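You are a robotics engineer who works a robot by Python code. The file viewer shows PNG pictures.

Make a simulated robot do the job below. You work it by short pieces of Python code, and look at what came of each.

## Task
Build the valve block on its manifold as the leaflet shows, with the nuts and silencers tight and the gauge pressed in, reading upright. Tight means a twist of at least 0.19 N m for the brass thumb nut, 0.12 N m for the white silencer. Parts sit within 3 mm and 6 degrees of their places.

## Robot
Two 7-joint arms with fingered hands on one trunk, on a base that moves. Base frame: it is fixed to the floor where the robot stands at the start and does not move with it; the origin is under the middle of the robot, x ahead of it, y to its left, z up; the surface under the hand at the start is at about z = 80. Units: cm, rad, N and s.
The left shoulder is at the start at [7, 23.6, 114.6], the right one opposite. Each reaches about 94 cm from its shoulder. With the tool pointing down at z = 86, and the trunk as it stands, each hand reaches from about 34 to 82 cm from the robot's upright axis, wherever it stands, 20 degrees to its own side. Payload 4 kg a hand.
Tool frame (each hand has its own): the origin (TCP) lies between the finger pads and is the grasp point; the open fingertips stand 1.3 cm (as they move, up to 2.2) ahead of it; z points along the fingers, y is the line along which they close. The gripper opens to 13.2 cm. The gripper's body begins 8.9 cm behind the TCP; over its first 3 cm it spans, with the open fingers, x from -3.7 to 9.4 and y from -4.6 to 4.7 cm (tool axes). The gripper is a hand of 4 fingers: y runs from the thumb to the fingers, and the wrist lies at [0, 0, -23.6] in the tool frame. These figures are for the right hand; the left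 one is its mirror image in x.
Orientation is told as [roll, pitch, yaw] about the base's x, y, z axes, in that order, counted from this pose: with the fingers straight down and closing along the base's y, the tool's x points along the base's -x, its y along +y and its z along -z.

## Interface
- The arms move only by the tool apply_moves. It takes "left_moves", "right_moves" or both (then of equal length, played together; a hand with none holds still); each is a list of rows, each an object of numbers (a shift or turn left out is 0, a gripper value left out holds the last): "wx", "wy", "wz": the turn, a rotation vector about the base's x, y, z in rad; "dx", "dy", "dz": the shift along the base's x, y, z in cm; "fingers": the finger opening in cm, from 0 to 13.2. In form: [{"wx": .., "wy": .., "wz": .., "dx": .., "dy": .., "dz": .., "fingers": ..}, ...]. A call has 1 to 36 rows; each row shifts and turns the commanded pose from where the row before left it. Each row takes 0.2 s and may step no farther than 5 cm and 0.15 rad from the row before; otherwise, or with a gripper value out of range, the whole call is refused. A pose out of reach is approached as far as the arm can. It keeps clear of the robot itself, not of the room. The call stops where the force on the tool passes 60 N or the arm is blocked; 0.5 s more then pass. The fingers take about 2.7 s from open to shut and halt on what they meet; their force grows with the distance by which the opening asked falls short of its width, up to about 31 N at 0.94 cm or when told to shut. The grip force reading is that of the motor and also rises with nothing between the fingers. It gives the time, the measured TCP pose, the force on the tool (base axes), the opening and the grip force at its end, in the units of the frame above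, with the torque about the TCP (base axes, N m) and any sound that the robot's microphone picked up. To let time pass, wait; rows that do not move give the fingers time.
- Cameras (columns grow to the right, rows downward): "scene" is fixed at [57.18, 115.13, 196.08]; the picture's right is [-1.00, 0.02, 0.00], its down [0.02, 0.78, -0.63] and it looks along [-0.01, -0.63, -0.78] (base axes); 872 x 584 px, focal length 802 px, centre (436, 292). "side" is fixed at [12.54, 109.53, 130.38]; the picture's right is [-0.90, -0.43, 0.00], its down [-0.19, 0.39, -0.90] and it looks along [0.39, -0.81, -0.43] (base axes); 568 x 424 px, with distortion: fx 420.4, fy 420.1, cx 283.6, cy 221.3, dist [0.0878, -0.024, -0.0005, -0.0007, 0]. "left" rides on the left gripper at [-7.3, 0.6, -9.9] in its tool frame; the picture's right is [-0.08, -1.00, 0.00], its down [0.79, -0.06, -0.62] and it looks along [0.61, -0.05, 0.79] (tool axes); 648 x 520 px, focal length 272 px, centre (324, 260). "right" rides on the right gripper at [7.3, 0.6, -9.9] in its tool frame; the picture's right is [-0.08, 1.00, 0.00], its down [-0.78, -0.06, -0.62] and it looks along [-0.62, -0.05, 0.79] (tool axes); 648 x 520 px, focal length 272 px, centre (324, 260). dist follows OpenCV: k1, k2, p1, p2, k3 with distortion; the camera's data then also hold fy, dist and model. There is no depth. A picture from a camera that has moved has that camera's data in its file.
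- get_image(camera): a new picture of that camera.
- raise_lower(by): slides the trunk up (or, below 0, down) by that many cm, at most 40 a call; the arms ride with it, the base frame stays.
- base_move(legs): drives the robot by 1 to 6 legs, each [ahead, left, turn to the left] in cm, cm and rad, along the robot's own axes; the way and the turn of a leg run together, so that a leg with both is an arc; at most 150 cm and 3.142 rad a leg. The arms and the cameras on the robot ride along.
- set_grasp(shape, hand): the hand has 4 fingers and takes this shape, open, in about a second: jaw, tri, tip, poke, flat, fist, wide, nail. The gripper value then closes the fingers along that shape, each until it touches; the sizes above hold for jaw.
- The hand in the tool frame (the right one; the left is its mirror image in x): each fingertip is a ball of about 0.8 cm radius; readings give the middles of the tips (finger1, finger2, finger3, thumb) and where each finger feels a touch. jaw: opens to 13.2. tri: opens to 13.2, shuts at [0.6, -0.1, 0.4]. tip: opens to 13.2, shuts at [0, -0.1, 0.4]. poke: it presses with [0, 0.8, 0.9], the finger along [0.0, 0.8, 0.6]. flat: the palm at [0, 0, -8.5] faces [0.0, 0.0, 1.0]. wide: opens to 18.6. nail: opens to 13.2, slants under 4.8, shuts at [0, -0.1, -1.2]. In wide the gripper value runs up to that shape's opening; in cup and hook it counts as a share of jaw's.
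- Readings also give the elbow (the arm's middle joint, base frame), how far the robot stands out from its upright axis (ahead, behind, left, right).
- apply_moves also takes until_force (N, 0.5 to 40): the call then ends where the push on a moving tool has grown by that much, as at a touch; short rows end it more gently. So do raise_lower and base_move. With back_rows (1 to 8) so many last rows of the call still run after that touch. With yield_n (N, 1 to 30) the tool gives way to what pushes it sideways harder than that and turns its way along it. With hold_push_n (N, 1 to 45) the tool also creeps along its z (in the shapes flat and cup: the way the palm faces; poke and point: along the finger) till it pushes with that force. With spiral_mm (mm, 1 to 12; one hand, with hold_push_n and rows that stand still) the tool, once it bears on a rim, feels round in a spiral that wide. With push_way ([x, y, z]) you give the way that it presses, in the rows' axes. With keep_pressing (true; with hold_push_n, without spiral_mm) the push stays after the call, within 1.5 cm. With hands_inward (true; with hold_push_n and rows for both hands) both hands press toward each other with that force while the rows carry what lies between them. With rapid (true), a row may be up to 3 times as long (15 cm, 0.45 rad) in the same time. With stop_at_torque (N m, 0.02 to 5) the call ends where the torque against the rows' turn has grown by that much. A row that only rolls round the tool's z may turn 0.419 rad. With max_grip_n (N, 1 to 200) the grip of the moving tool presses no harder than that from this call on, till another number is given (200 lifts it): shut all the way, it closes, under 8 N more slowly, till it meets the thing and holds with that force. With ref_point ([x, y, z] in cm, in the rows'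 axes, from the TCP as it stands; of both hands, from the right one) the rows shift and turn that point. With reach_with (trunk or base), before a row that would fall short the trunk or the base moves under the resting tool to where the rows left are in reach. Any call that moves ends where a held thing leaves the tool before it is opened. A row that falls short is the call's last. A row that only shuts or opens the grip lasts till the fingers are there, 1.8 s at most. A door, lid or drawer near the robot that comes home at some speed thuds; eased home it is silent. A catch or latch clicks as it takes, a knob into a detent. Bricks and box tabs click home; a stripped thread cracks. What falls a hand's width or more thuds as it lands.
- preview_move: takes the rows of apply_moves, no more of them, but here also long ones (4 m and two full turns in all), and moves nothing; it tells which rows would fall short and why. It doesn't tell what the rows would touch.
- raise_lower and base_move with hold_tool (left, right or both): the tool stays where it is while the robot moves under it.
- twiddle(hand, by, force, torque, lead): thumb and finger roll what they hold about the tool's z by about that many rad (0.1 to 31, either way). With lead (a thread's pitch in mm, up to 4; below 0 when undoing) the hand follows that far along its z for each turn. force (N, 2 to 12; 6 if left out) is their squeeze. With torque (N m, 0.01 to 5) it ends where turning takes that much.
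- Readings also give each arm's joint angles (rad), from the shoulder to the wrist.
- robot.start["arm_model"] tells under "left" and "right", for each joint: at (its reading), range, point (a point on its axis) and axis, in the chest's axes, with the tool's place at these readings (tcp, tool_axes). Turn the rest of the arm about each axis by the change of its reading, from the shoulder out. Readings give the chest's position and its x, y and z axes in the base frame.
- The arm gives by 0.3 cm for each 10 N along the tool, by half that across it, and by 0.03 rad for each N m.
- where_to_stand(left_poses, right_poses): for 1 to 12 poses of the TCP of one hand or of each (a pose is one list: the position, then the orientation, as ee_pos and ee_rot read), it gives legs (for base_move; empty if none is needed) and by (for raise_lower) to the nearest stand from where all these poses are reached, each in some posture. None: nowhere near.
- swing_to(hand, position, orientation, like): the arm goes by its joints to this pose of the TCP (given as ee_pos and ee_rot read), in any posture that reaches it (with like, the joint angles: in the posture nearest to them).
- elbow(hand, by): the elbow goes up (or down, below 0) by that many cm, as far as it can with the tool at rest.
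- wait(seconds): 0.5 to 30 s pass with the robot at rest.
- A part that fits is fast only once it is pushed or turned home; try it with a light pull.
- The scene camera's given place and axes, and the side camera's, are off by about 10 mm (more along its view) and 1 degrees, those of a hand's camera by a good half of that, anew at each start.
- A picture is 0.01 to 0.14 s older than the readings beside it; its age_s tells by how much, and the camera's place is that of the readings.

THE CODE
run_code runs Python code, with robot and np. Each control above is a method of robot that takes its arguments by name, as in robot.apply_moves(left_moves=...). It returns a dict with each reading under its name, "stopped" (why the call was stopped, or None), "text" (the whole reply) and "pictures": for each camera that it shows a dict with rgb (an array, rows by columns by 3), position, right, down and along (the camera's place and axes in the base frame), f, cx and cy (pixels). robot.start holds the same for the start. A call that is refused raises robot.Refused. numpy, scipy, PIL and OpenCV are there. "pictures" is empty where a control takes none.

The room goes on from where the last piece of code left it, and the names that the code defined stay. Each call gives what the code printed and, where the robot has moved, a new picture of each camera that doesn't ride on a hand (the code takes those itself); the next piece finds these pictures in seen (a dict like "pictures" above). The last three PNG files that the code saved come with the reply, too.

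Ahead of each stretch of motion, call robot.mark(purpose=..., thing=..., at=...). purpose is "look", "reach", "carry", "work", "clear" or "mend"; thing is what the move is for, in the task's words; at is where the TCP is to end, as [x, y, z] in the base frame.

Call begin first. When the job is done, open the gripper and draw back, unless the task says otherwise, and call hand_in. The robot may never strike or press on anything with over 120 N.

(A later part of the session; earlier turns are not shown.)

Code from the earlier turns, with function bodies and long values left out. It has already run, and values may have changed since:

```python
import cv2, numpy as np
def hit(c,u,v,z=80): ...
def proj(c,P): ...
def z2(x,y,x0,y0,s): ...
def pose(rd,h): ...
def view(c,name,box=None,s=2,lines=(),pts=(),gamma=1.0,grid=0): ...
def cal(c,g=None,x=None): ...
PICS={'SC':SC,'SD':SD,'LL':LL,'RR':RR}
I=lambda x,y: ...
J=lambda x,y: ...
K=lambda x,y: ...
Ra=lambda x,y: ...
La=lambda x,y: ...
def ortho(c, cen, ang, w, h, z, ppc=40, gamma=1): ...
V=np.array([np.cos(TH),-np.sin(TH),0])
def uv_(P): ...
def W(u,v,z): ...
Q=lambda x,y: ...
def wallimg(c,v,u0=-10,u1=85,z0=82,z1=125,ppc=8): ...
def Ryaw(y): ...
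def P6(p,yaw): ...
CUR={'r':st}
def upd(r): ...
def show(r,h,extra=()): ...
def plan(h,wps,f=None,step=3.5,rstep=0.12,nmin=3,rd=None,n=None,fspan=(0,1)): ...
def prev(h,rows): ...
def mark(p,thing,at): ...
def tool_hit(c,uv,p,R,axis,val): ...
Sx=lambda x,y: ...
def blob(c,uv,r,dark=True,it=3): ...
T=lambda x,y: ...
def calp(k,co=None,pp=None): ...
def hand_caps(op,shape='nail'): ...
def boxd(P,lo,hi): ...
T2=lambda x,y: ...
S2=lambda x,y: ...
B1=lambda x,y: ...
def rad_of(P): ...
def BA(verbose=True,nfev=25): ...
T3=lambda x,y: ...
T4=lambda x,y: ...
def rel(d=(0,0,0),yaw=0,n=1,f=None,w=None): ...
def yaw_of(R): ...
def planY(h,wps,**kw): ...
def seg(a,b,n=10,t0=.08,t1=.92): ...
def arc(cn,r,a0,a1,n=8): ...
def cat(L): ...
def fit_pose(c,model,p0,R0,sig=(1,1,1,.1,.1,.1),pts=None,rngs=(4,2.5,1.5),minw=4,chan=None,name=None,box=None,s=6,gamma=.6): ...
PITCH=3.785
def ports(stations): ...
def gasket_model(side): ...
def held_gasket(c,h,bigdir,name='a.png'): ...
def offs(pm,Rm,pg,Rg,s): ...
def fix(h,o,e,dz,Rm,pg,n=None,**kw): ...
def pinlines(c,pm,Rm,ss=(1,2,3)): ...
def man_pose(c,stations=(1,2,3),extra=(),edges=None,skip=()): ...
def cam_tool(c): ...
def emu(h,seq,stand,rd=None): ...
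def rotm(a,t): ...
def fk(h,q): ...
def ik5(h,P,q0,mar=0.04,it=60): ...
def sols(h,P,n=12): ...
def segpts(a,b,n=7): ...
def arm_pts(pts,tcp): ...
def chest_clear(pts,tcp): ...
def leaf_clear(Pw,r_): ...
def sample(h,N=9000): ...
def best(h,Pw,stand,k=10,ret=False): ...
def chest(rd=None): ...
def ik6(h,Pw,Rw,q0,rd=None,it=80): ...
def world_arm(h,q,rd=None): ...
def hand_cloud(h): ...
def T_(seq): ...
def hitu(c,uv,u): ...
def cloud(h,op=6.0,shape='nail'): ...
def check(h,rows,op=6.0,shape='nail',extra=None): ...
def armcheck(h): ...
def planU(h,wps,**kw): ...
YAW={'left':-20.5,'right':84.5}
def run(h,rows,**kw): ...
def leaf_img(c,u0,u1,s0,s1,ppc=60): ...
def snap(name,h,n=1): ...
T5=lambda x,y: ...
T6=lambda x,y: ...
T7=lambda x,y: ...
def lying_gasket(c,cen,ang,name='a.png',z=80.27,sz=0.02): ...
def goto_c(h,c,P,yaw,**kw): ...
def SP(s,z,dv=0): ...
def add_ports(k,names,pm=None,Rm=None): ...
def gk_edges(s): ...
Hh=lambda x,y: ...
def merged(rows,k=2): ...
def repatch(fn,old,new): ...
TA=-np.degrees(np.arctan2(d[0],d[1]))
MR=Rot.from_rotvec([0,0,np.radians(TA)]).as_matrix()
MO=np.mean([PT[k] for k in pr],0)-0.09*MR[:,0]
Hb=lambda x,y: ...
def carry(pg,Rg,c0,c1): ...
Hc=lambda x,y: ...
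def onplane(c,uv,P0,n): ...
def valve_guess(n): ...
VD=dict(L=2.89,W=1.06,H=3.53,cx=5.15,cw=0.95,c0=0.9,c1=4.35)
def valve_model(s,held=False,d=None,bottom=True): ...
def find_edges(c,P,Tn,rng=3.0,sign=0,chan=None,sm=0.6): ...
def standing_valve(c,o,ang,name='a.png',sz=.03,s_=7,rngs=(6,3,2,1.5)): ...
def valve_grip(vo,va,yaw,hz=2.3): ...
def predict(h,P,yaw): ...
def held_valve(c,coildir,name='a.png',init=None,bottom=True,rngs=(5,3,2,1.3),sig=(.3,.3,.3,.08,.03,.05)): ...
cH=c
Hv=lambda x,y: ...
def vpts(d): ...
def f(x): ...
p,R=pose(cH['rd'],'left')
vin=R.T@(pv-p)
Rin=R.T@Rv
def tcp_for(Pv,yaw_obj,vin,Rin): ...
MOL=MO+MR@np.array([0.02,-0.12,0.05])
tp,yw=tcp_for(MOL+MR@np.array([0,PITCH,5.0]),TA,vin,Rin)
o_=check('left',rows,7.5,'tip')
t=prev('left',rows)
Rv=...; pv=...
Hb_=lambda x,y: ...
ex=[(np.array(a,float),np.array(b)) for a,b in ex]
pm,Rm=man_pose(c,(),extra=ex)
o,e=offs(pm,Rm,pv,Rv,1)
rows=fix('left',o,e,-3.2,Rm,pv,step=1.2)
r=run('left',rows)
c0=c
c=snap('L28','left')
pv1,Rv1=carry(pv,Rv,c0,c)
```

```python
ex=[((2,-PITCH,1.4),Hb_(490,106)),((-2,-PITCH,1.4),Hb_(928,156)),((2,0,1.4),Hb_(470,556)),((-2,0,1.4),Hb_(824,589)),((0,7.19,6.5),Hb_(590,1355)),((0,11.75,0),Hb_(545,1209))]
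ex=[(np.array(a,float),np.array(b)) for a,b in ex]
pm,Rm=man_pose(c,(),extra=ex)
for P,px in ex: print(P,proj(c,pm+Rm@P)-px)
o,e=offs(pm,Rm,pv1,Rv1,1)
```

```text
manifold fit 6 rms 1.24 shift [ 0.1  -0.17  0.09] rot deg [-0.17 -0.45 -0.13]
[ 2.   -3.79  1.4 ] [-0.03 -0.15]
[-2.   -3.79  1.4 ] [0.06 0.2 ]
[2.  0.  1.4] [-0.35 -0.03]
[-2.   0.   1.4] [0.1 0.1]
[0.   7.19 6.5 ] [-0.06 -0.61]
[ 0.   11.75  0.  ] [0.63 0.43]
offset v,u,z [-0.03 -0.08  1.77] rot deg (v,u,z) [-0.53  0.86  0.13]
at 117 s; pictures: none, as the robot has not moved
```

```python
d=Rm@np.array([0.02,0.06,0])
rows=rel(d+[0,0,-0.3])+rel((0,0,-1.5),n=5)
r=run('left',rows,until_force=6); show(r,'left')
c1=c; c=snap('L29','left')
view(c,'a.png',(190,0,490,345),4,lines=pinlines(c,pm,Rm),gamma=.7)
```

```text
stopped: stopped in row 6 (left hand): the force on the tool changed by as much as was asked; the commanded pose now lies on the row's line, as far along as the tool got t 118.9 | ee_pos=[41.23, 8.08, 86.14] ee_rot=[0.0, 0.001, -1.69] wrist_force=[-1.3, 1.0, 1.6] ft_torque=[0.02, -0.06, -0.02] opening=8.19 gripper_force=14.3 joint angles=[1.52, -0.082, -2.271, 2.035, -0.949, -0.34, -2.449] elbow=[61.11, 20.0, 133.61]
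  > left_touch: [-, [-0.07, 3.88, 0.58], -, [0.04, -4.44, 0.4]]
  > left joints allow a turn about the tool's z of: [0.698, -5.585]
  > stopped in row 6 (left hand): the force on the tool changed by as much as was asked; the commanded pose now lies on the row's line, as far along as the tool got
stopped: stopped in row 6 (left hand): the force on the tool changed by as much as was asked; the commanded pose now lies on the row's line, as far along as the tool got t 118.9 | ee_pos=[41.23, 8.08, 86.14] ee_rot=[0.0, 0.001, -1.69] wrist_force=[-1.3, 1.0, 1.6] ft_torque=[0.02, -0.06, -0.02] opening=8.19 gripper_force=14.3 joint angles=[1.52, -0.082, -2.271, 2.035, -0.949, -0.34, -2.449] elbow=[61.11, 20.0, 133.61]
  > left_touch: [-, [-0.07, 3.88, 0.58], -, [0.04, -4.44, 0.4]]
  > left joints allow a turn about the tool's z of: [0.698, -5.585]
  > stopped in row 6 (left hand): the force on the tool changed by as much as was asked; the commanded pose now lies on the row's line, as far along as the tool got
at 119 s; pictures: scene, side, a.png
```

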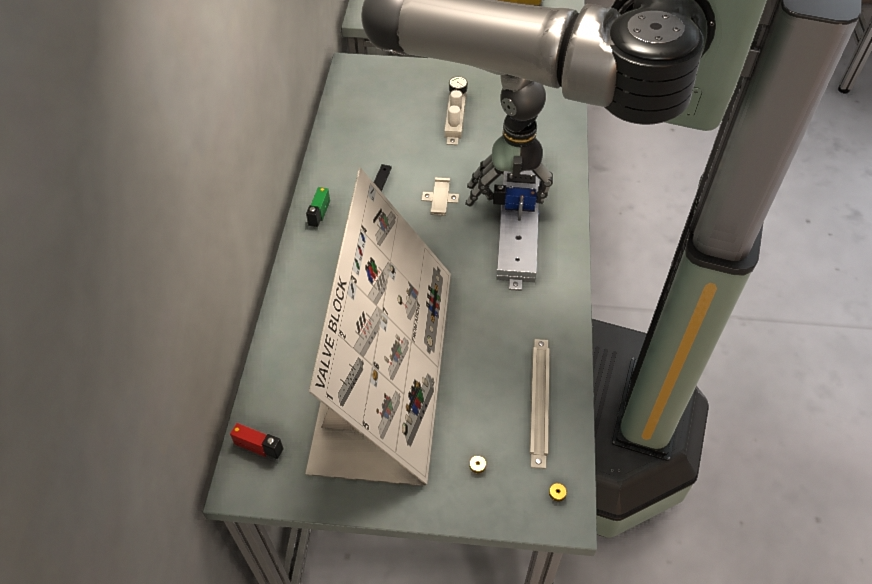

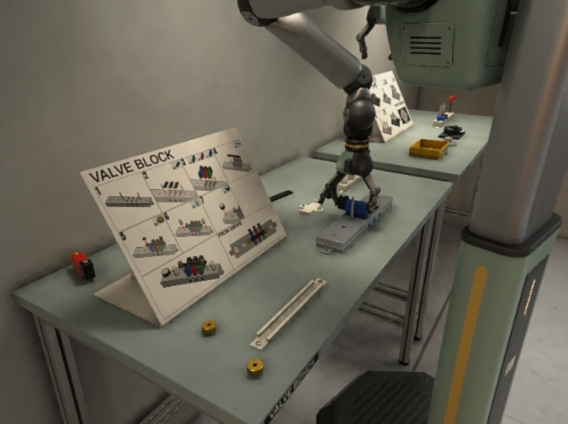

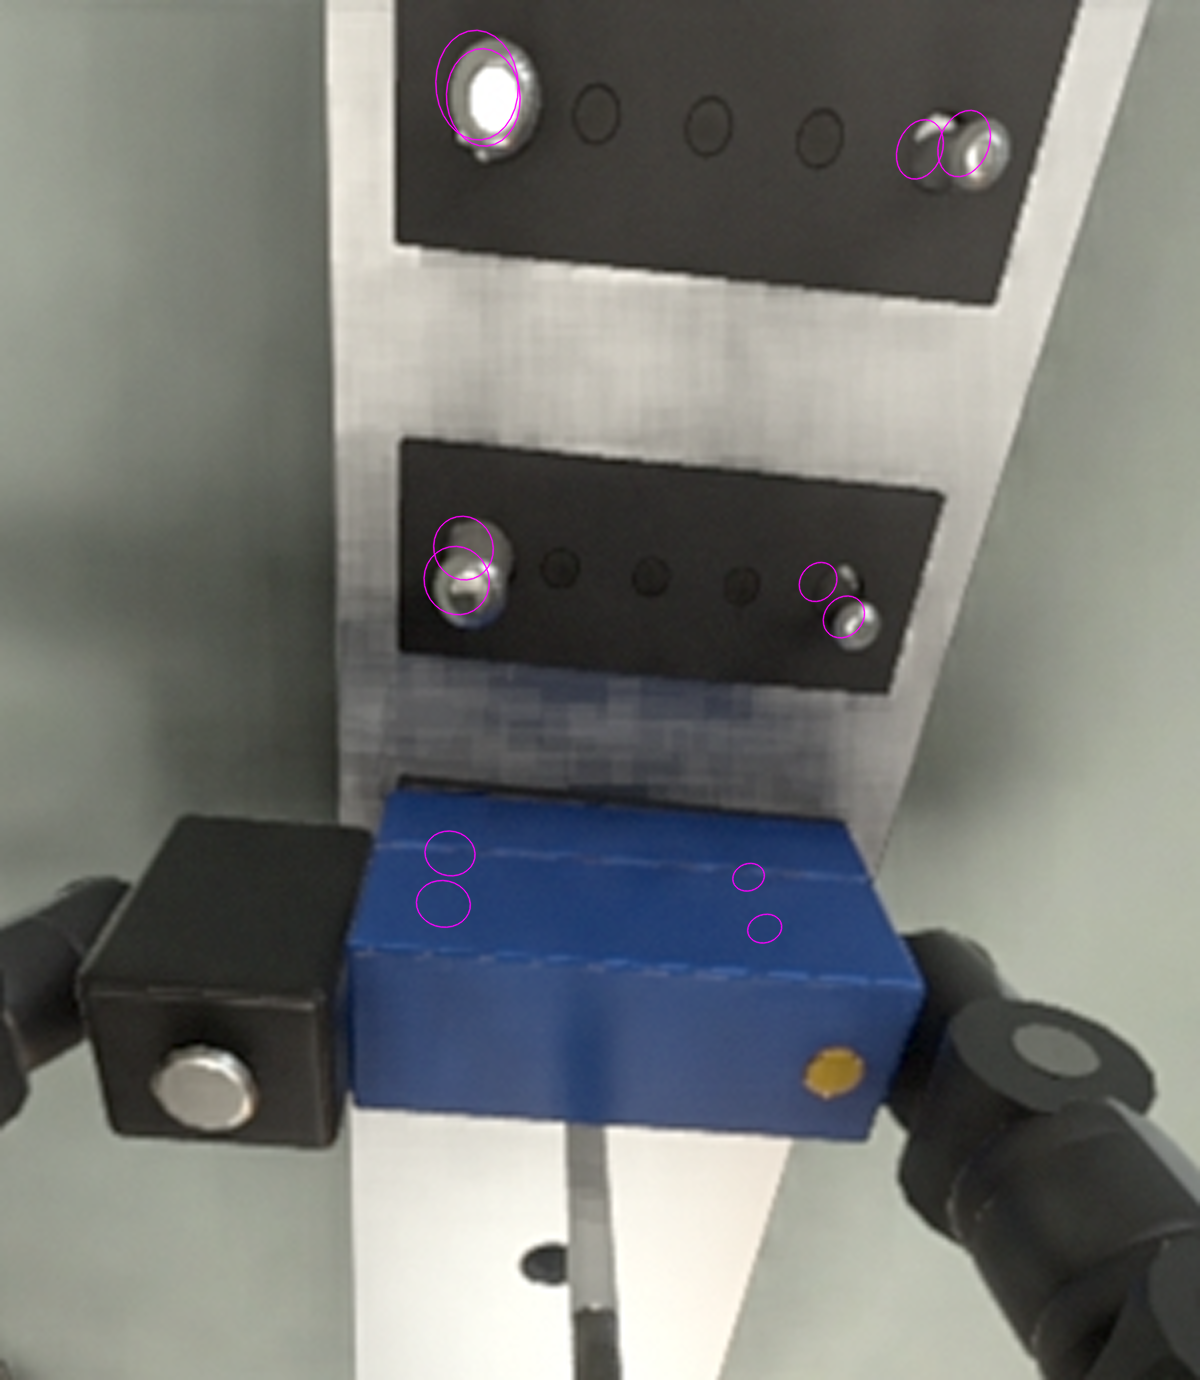

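```python
ex=[((2,-PITCH,1.4),Hb_(494,98)),((-2,-PITCH,1.4),Hb_(980,152)),((2,0,1.4),Hb_(468,591)),((-2,0,1.4),Hb_(854,624)),((0,11.75,0),Hb_(549,1264))]
ex=[(np.array(a,float),np.array(b)) for a,b in ex]
pm,Rm=man_pose(c,(),extra=ex)
for P,px in ex: print(P,proj(c,pm+Rm@P)-px)
pv2,Rv2=carry(pv,Rv,c0,c); o,e=offs(pm,Rm,pv2,Rv2,1)
pv3,Rv3=held_valve(c,1,init=(pv2,Rv2),rngs=(2,1.5,1.2)); o,e=offs(pm,Rm,pv3,Rv3,1)
view(seen['side'],'b.png',(310,170,410,260),10,gamma=.7)
```

```text
manifold fit 5 rms 1.63 shift [-0.03 -0.1   0.04] rot deg [-0.01 -0.12 -0.28]
[ 2.   -3.79  1.4 ] [-0.19 -0.4 ]
[-2.   -3.79  1.4 ] [-0.18  0.8 ]
[2.  0.  1.4] [ 0.09 -0.66]
[-2.   0.   1.4] [0.29 0.47]
[ 0.   11.75  0.  ] [ 0.24 -0.02]
offset v,u,z [ 0.02 -0.09  0.52] rot deg (v,u,z) [-0.67  0.55  0.28]
valve rms 1.08 origin in tool [-0.16 -1.54  2.59] tilt [-1.64  1.63  1.15]
offset v,u,z [-0.01 -0.15  0.57] rot deg (v,u,z) [-1.48  1.75  1.66]
at 119 s; pictures: a.png, b.png
```

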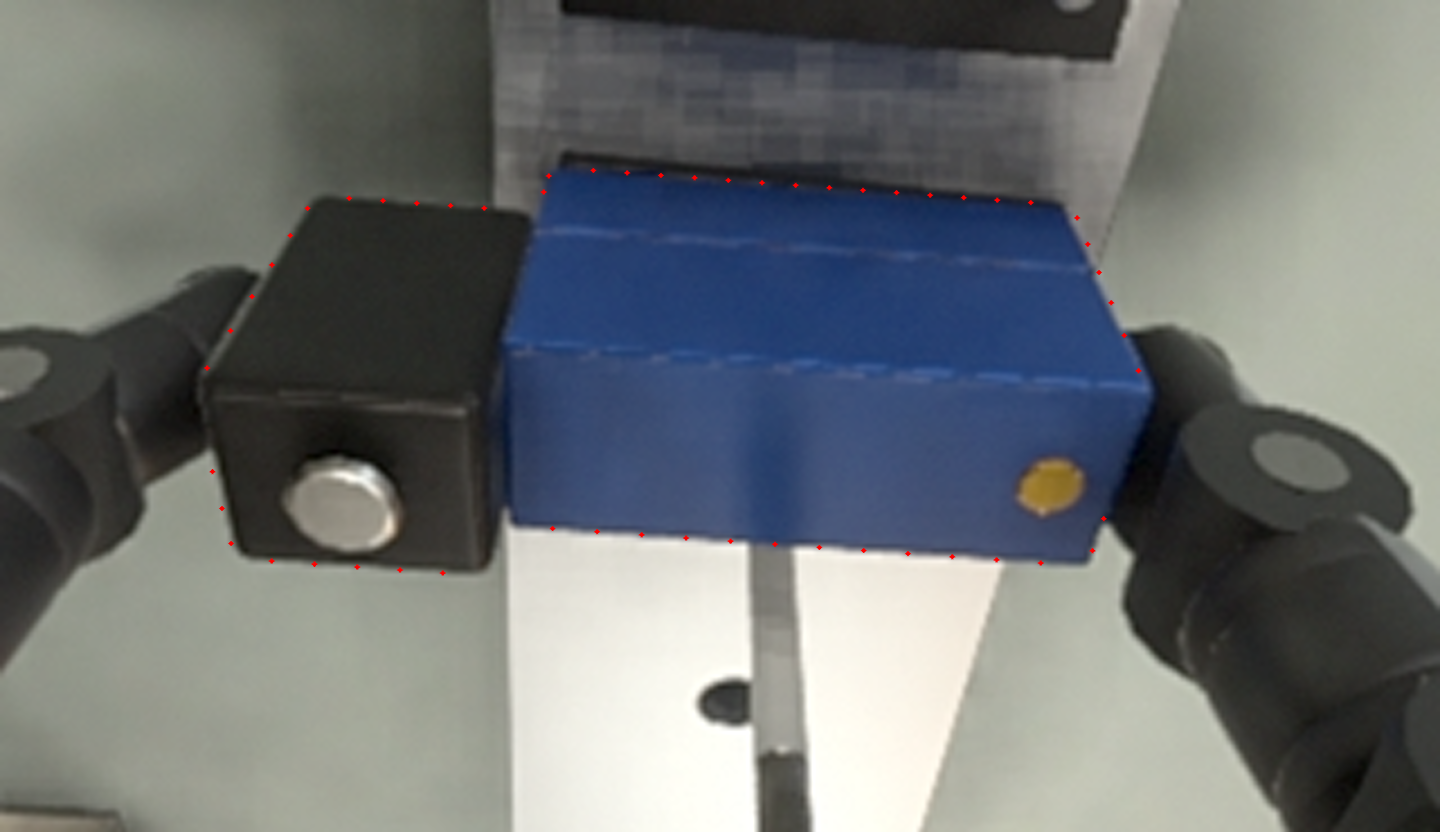

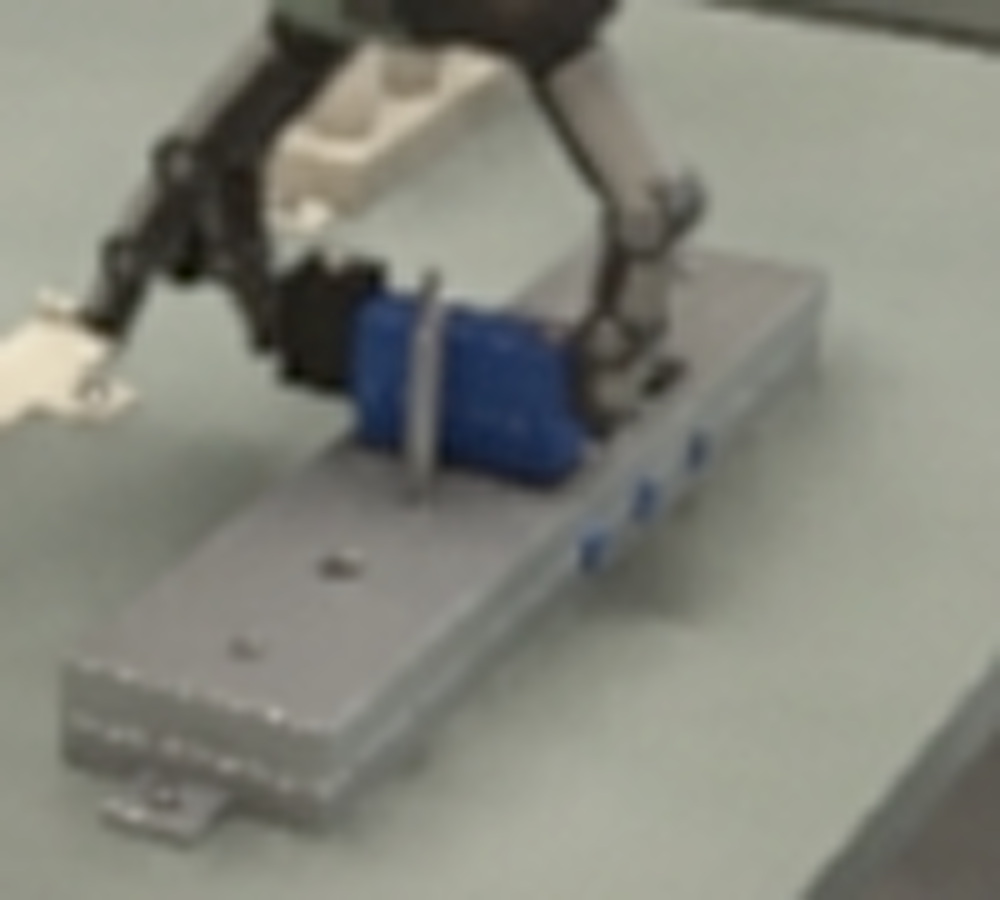

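```python
print(YAW)
ro,ra=valve_guess('red'); print(ro,ra); g=valve_grip(ro,ra,66); print(g,uv_(g))
```

```text
{'left': np.float64(-96.82986737710912), 'right': 84.5}
[86.74 56.32 80.  ] 155.77497762809756
[85.7  56.79 82.77] [66.47 78.44 82.77]
at 119 s; pictures: none, as the robot has not moved
```

```python
p,R=pose(CUR['r'],'left'); print(uv_(p))
hov=W(65.8,77.3,93)
wps=[(p+[0,0,6],-97),(W(14,50,101),-70),(W(22,66,109),-35),(W(40,76,109),5),(W(60,77.3,104),50),(hov,66)]
rows=planU('left',wps,step=4.3,rstep=.135); check('left',rows,10,'tip'); prev('left',rows)
wps=[(p+[0,0,6],-97),(W(16,50,103),-70),(W(28,64,112),-30),(W(46,74,112),15),(W(62,77.3,104),55),(hov,66)]
rows2=planU('left',wps,step=4.3,rstep=.135); check('left',rows2,10,'tip'); prev('left',rows2)
predict('left',hov,66); predict('left',g,66)
```

```text
[12.87 39.99 86.14]
clear {'leaf': (1.1, 22), 'wall': (0.1, 17), 'stud': (4.1, 1), 'man': (2.5, 1)}
26 rows: every row is in reach
left fingertips at the last pose, as now bent (base frame): [[78.0, 61.7, 92.6], [80.6, 58.0, 92.4], [76.1, 57.5, 92.6], [89.1, 54.2, 92.5]]
clear {'leaf': (0.8, 22), 'wall': (1.8, 25), 'stud': (4.1, 1), 'man': (2.5, 1)}
26 rows: every row is in reach
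left fingertips at the last pose, as now bent (base frame): [[78.0, 61.7, 92.6], [80.6, 58.0, 92.4], [76.1, 57.5, 92.6], [89.1, 54.2, 92.5]]
predicted arm-leaf 11.4 [ 1.76  1.03 -2.5   1.12 -0.89  0.4  -1.44]
predicted arm-leaf 7.7 [ 1.37  0.86 -2.4   0.78 -0.68  0.52 -1.41]
at 119 s; pictures: scene, side
```

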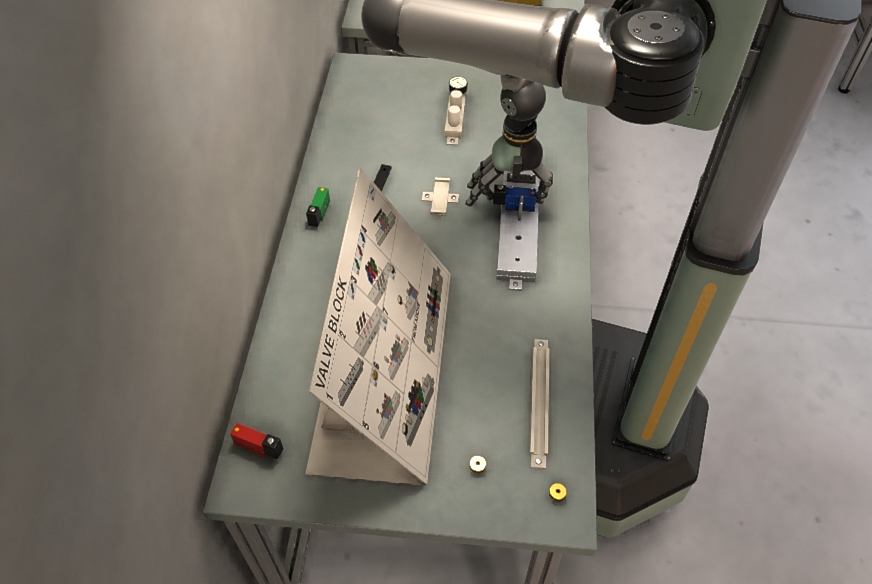

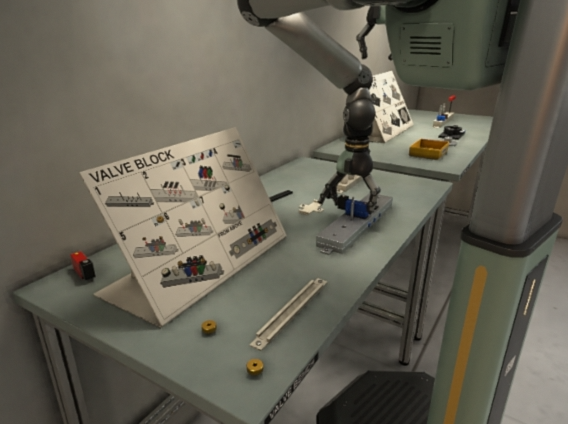

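```python
hov=W(66.5,77.4,91.5)
wps=[(p+[0,0,6],-97),(W(16,50,103),-70),(W(28,63,112),-30),(W(48,72,112),15),(W(65,76.5,108),45),(W(68,77,100),52),(hov,66)]
rows=planU('left',wps,step=4.3,rstep=.135); check('left',rows,10,'tip'); prev('left',rows)
```

```text
clear {'leaf': (0.5, 23), 'wall': (1.7, 27), 'stud': (4.1, 1), 'man': (2.5, 1)}
27 rows: every row is in reach
left fingertips at the last pose, as now bent (base frame): [[78.2, 62.4, 91.1], [80.8, 58.7, 90.9], [76.3, 58.2, 91.1], [89.3, 54.9, 91.0]]
at 119 s; pictures: scene, side
```

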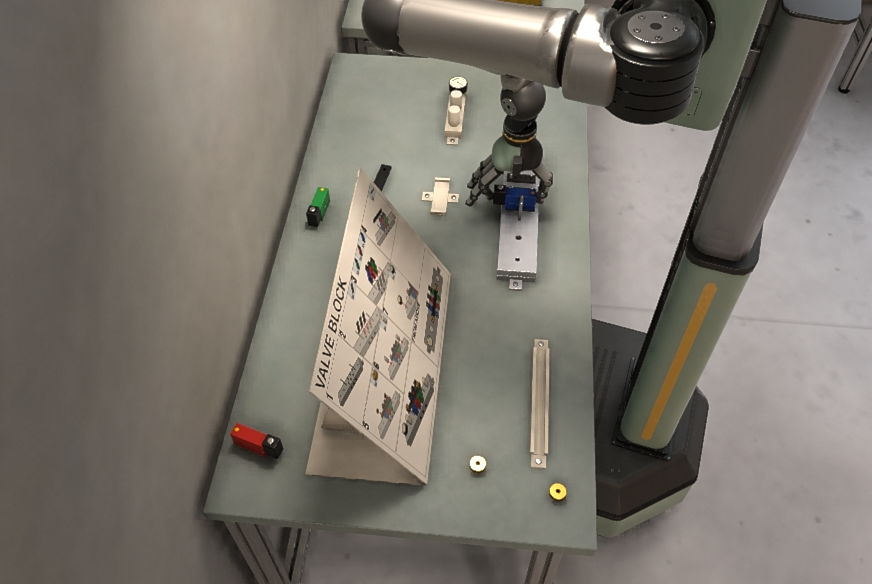

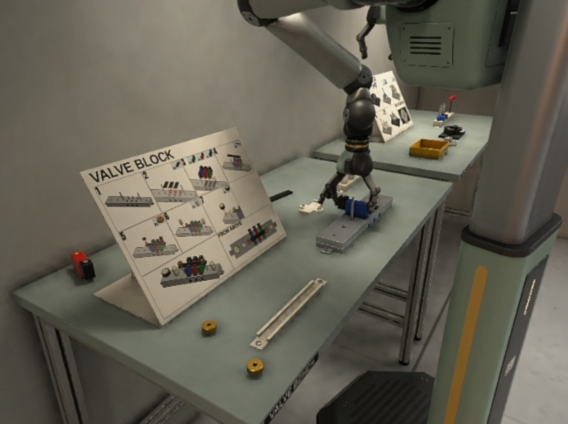

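```python
import io,contextlib
res=[]
for u1 in (66,69,71):
  for v1 in (76,77):
    for y1 in (35,45,55):
      for z1 in (109,112):
        wps=[(p+[0,0,6],-97),(W(16,50,103),-70),(W(28,63,112),-30),(W(48,72,113),10),(W(u1-1,v1,z1),y1),(W(u1+1,v1+.5,101),y1+8),(hov,66)]
        rows=planU('left',wps,step=4.3,rstep=.135)
        with contextlib.redirect_stdout(io.StringIO()): o_=check('left',rows,10,'tip')
        res.append((min(o_['leaf'][0],o_['wall'][0]+.5),u1,v1,y1,z1,o_['leaf'],o_['wall'],len(rows)))
for x in sorted(res,reverse=True)[:12]: print(x)
```

```text
(2.2, 71, 77, 55, 112, (2.6, 27), (1.7, 31), 31)
(2.2, 71, 77, 45, 112, (3.0, 9), (1.7, 29), 30)
(2.2, 71, 77, 45, 109, (3.0, 9), (1.7, 27), 29)
(2.2, 71, 76, 45, 112, (3.0, 9), (1.7, 30), 30)
(2.2, 71, 76, 45, 109, (3.0, 9), (1.7, 29), 29)
(2.2, 71, 76, 35, 112, (3.0, 9), (1.7, 31), 31)
(2.2, 71, 76, 35, 109, (3.0, 9), (1.7, 29), 29)
(2.2, 69, 77, 45, 112, (2.6, 26), (1.7, 29), 30)
(2.2, 69, 77, 45, 109, (2.5, 24), (1.7, 27), 28)
(2.2, 69, 76, 35, 112, (3.0, 10), (1.7, 31), 31)
(2.2, 69, 76, 35, 109, (3.0, 9), (1.7, 29), 29)
(2.1, 71, 77, 55, 109, (2.5, 25), (1.6, 27), 29)
at 119 s; pictures: none, as the robot has not moved
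```

```python
wps=[(p+[0,0,6],-97),(W(16,50,103),-70),(W(28,63,112),-30),(W(48,72,113),10),(W(68,77,109),45),(W(70,77.5,101),53),(hov,66)]
rows=planU('left',wps,step=4.3,rstep=.135); t=prev('left',rows)
if t.startswith('every row'):
    mark('clear','blue valve',list(p+[0,0,6]))
    r=run('left',rel(f=10.0))
    mark('reach','red valve',list(g))
    r=run('left',rows); armcheck('left')
    c=snap('L30','left'); view(c,'a.png',s=2,gamma=.7,pts=[proj(c,g)])
```

```text
28 rows: every row is in reach
left fingertips at the last pose, as now bent (base frame): [[78.2, 62.4, 91.1], [80.8, 58.7, 90.9], [76.3, 58.2, 91.1], [89.2, 54.9, 91.0]]
stopped: None t 120.4 | ee_pos=[41.27, 8.07, 86.11] ee_rot=[-0.002, 0.001, -1.69] wrist_force=[0.0, 0.3, -0.8] ft_torque=[-0.03, 0.0, -0.03] opening=10.18 gripper_force=0.0 joint angles=[1.518, -0.082, -2.272, 2.033, -0.948, -0.34, -2.45] elbow=[61.06, 20.18, 133.67]
  > left joints allow a turn about the tool's z of: [0.698, -5.585]
stopped: None t 127.1 | ee_pos=[84.98, 57.31, 91.4] ee_rot=[0.0, 0.002, 1.149] wrist_force=[0.8, -0.6, -1.1] ft_torque=[-0.01, 0.0, 0.02] opening=9.92 gripper_force=0.2 joint angles=[1.56, 1.075, -2.155, 1.028, -1.042, 0.288, -1.602] elbow=[58.82, 57.86, 135.34]
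  > left joints allow a turn about the tool's z of: [1.571, -4.887]
arm: leaf 10.5 wall 4.3 elbow [ 64.37  51.42 135.48] j5 [ 64.61  76.64 122.88]
at 127 s; pictures: scene, side, a.png
```

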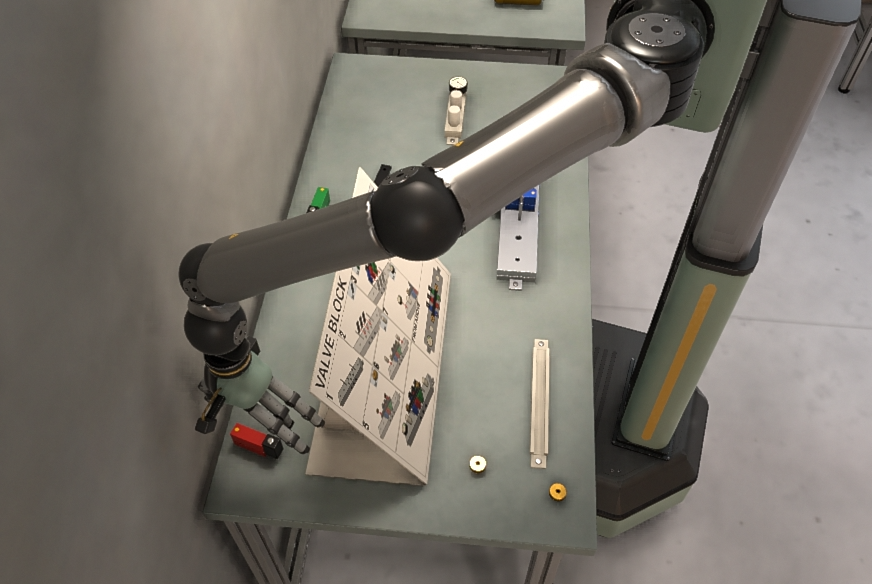

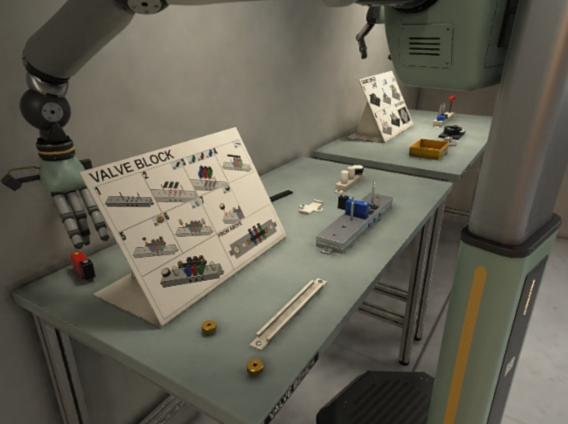

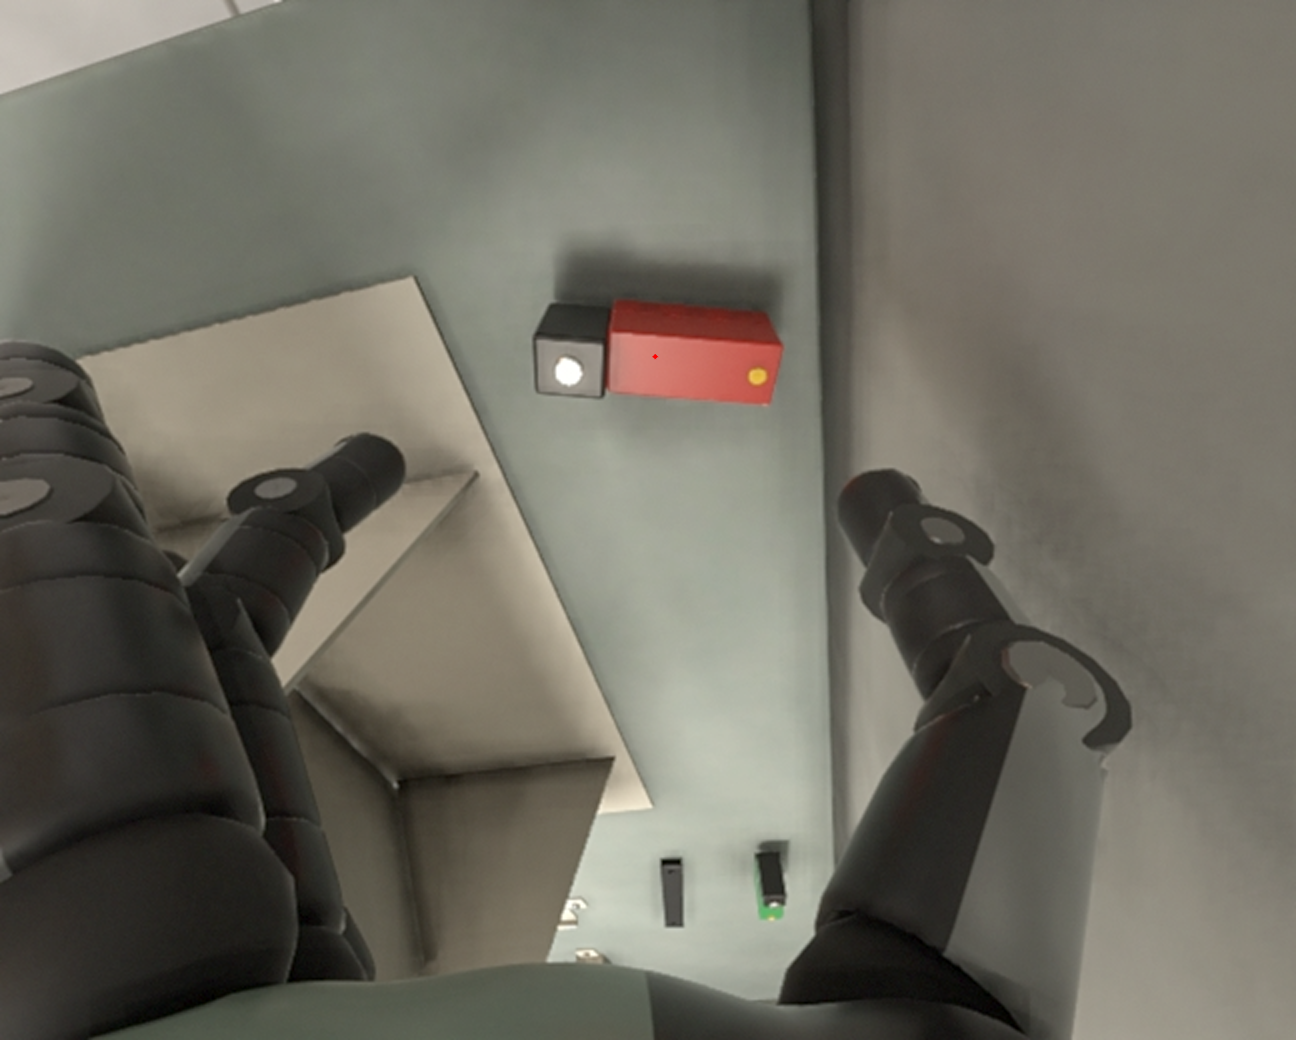

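```python
ro,ra=standing_valve(c,ro,ra); g=valve_grip(ro,ra,ra-90); print(g,uv_(g))
for px in [(812/2,50/2),(820/2,400/2),(830/2,780/2)]: print('table edge',uv_(hit(c,px,80)))
for px in [(414/2,277/2),(477/2,471/2)]: print('leaflet foot',uv_(hit(c,px,80.1)))
rows=goto_c('left',c,g,ra-90,step=2.5); check('left',rows,10,'tip'); prev('left',rows)
```

```text
valve [86.88 56.28 80.15] 155.58 rms 0.69 grip point in tool [ 0.01 -0.91  9.13]
[85.85 56.75 82.77] [66.45 78.58 82.77]
Traceback (most recent call last):
  File "code87", line 2, in <module>
    for px in [(812/2,50/2),(820/2,400/2),(830/2,780/2)]: print('table edge',uv_(hit(c,px,80)))
                                                                                 ~~~^^^^^^^^^
  File "code2", line 12, in hit
    d=ray(c,u,v); p=np.array(c['position']); return p+d*(z-p[2])/d[2]
  File "code2", line 8, in ray
    x=(u-c['cx'])/c['f']; y=(v-c['cy'])/c['f']
       ~^~~~~~~~
TypeError: unsupported operand type(s) for -: 'tuple' and 'float'
at 127 s; pictures: a.png
```

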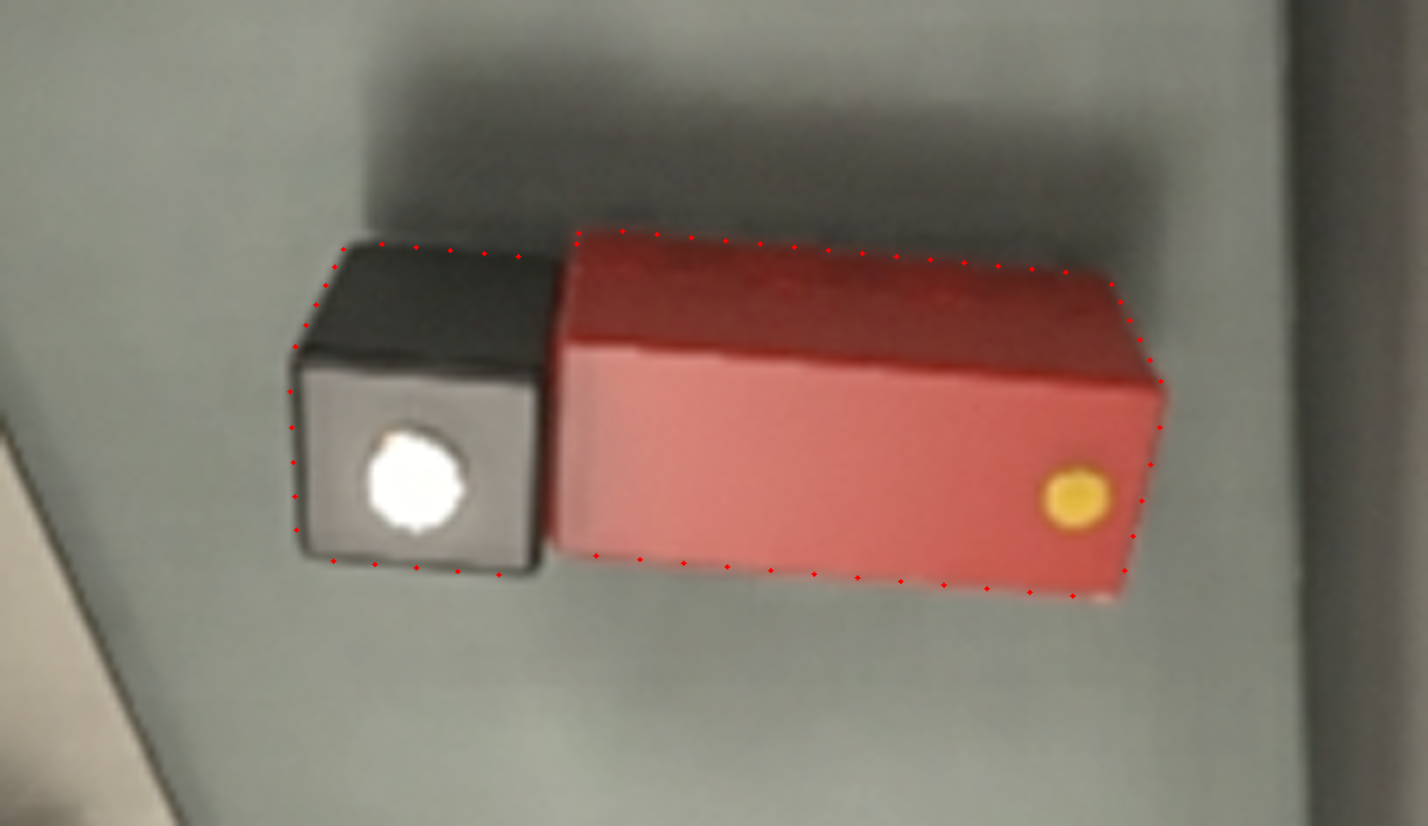

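```python
for px in [(812/2,50/2),(820/2,400/2),(830/2,780/2)]: print('table edge',uv_(hit(c,*px,80)))
for px in [(414/2,277/2),(477/2,471/2)]: print('leaflet foot',uv_(hit(c,*px,80.1)))
g=g+[0,0,0.1]-0.1*V
rows=goto_c('left',c,g,ra-90,step=2.5); check('left',rows,9.8,'tip'); prev('left',rows)
print({k:v for k,v in CUR['r'].items() if 'finger' in k or 'tip' in k})
```

```text
table edge [73.47 84.75 80.  ]
table edge [62.05 84.63 80.  ]
table edge [29.4  84.39 80.  ]
leaflet foot [70.27 70.26 80.1 ]
leaflet foot [61.94 69.11 80.1 ]
clear {'leaf': (4.1, 6), 'wall': (0.7, 6), 'stud': (57.8, 2), 'man': (45.4, 5)}
6 rows: every row is in reach
left fingertips at the last pose, as now bent (base frame): [[77.1, 62.8, 84.0], [80.2, 58.9, 82.3], [75.1, 58.7, 84.0], [90.9, 54.0, 82.5]]
{'left_fingertips': [[-2.25, 10.25, -1.2], [-0.02, 5.78, 0.57], [2.31, 10.32, -1.23], [-0.04, -5.98, 0.33]], 'right_fingertips': [[2.27, 10.33, -1.18], [-0.06, 4.1, 0.08], [-2.27, 10.29, -1.19], [0.02, -4.3, 0.06]]}
at 127 s; pictures: scene, side
```

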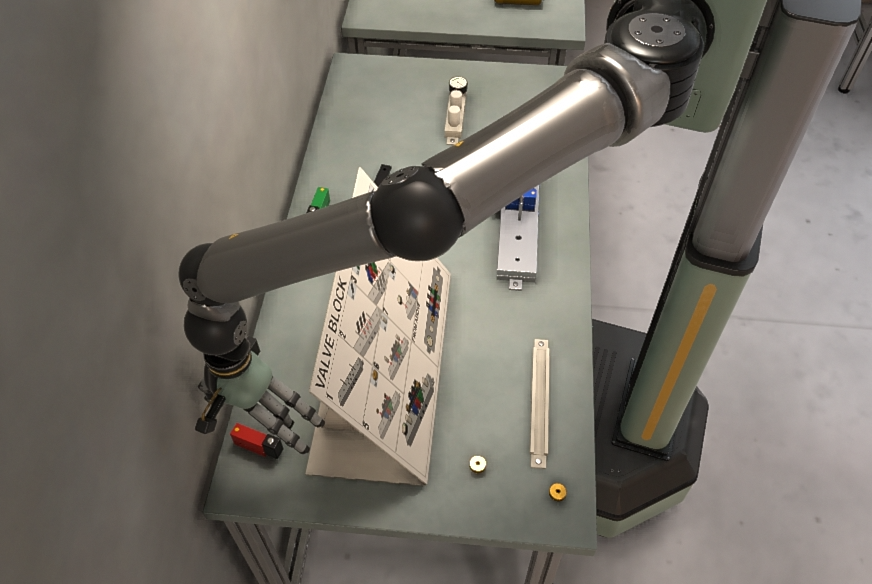

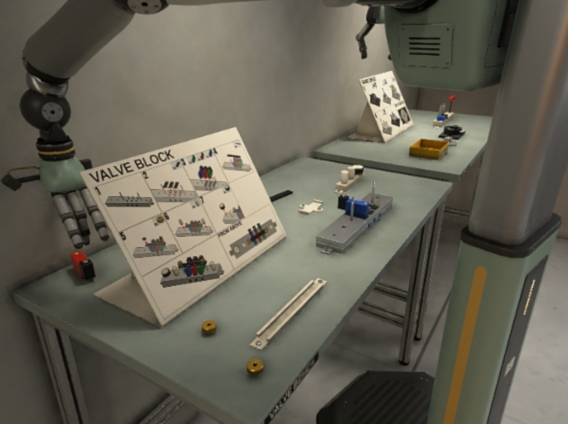

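```python
r=run('left',rows)
c=snap('L31','left'); ro,ra=standing_valve(c,ro,ra,s_=4.5,sz=.2); armcheck('left')
```

```text
stopped: None t 128.7 | ee_pos=[85.71, 56.61, 82.8] ee_rot=[0.0, 0.002, 1.149] wrist_force=[0.1, 0.2, -1.0] ft_torque=[-0.01, 0.02, -0.02] opening=9.92 gripper_force=0.0 joint angles=[1.306, 0.909, -2.142, 0.77, -0.859, 0.4, -1.576] elbow=[60.56, 53.45, 129.68]
  > left joints allow a turn about the tool's z of: [1.571, -5.411]
valve [86.93 56.46 79.95] 155.34 rms 0.63 grip point in tool [-0.19 -0.09  0.67]
arm: leaf 8.2 wall 3.6 elbow [ 60.14  53.86 129.64] j5 [ 63.39  77.12 114.06]
at 129 s; pictures: scene, side, a.png
```

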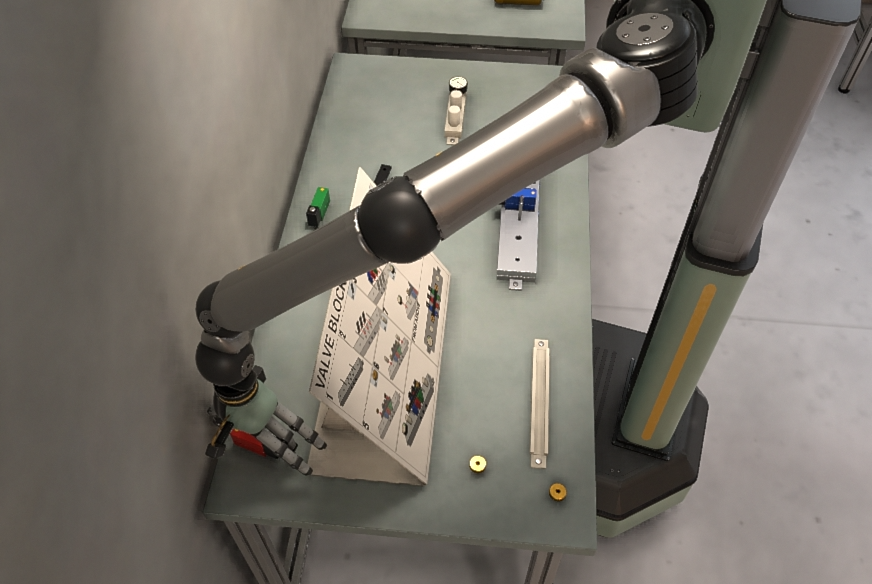

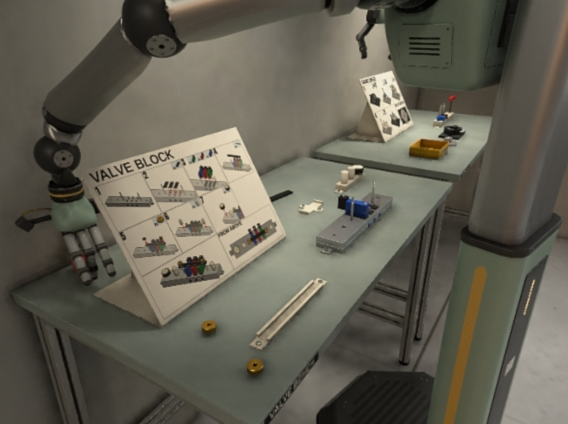

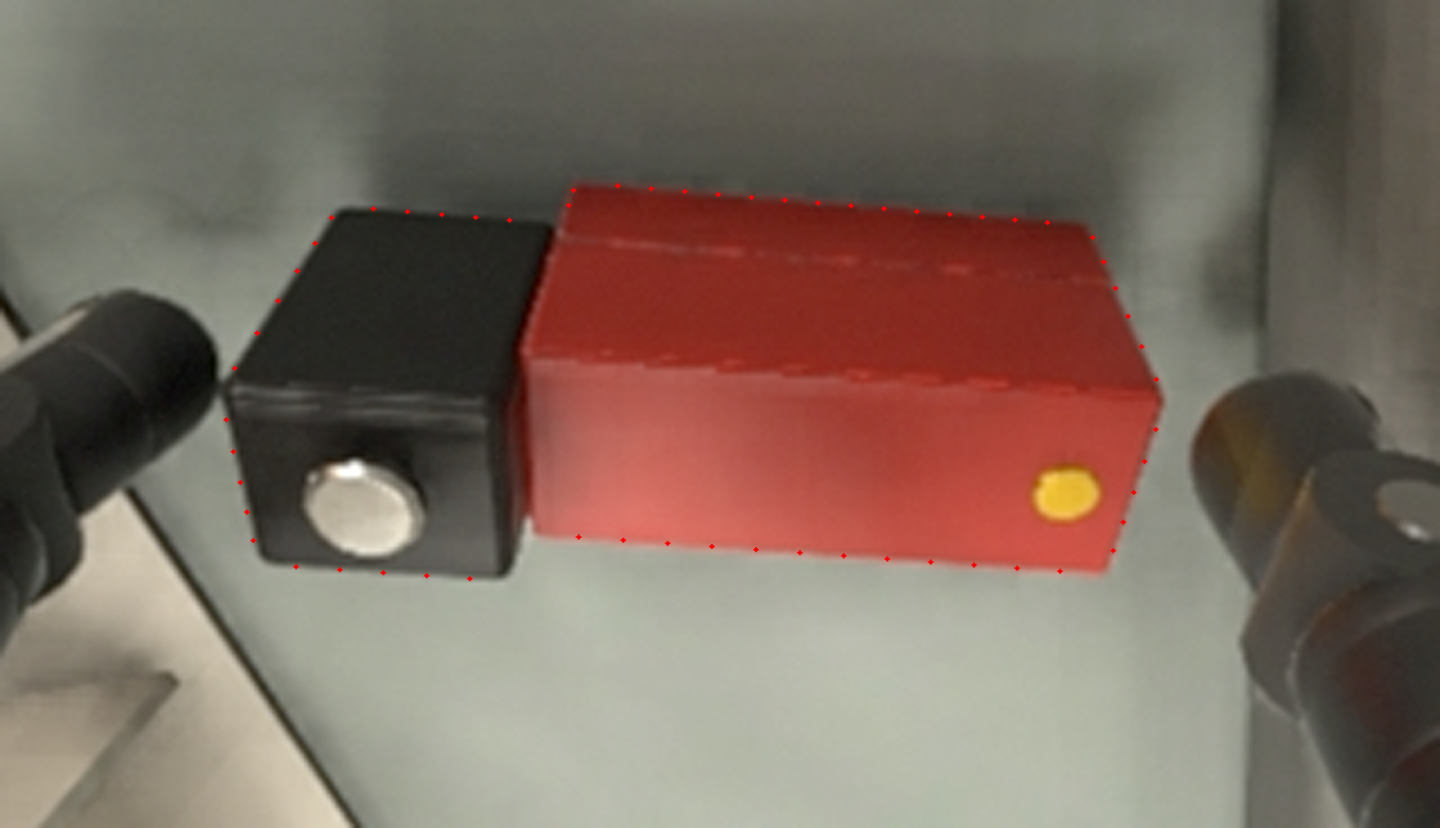

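```python
r=run('left',rel(f=6.8)+rel(),max_grip_n=14)
c=snap('L32','left'); pv,Rv=held_valve(c,1,sig=(.3,.3,.3,.02,.02,.05)); cH=c
```

```text
stopped: None t 130.4 | ee_pos=[85.72, 56.6, 82.82] ee_rot=[-0.002, 0.002, 1.147] wrist_force=[0.0, -0.5, 0.6] ft_torque=[-0.05, -0.08, -0.01] opening=7.32 gripper_force=13.8 joint angles=[1.307, 0.911, -2.142, 0.773, -0.859, 0.396, -1.576] elbow=[60.56, 53.45, 129.68]
  > left_touch: [-, [0.09, 3.76, 0.5], -, [0.03, -4.45, 0.33]]
  > left joints allow a turn about the tool's z of: [1.571, -5.411]
valve rms 0.87 origin in tool [-0.23 -1.53  2.9 ] tilt [-1.16  0.17 -0.06]
at 130 s; pictures: scene, side, a.png
```

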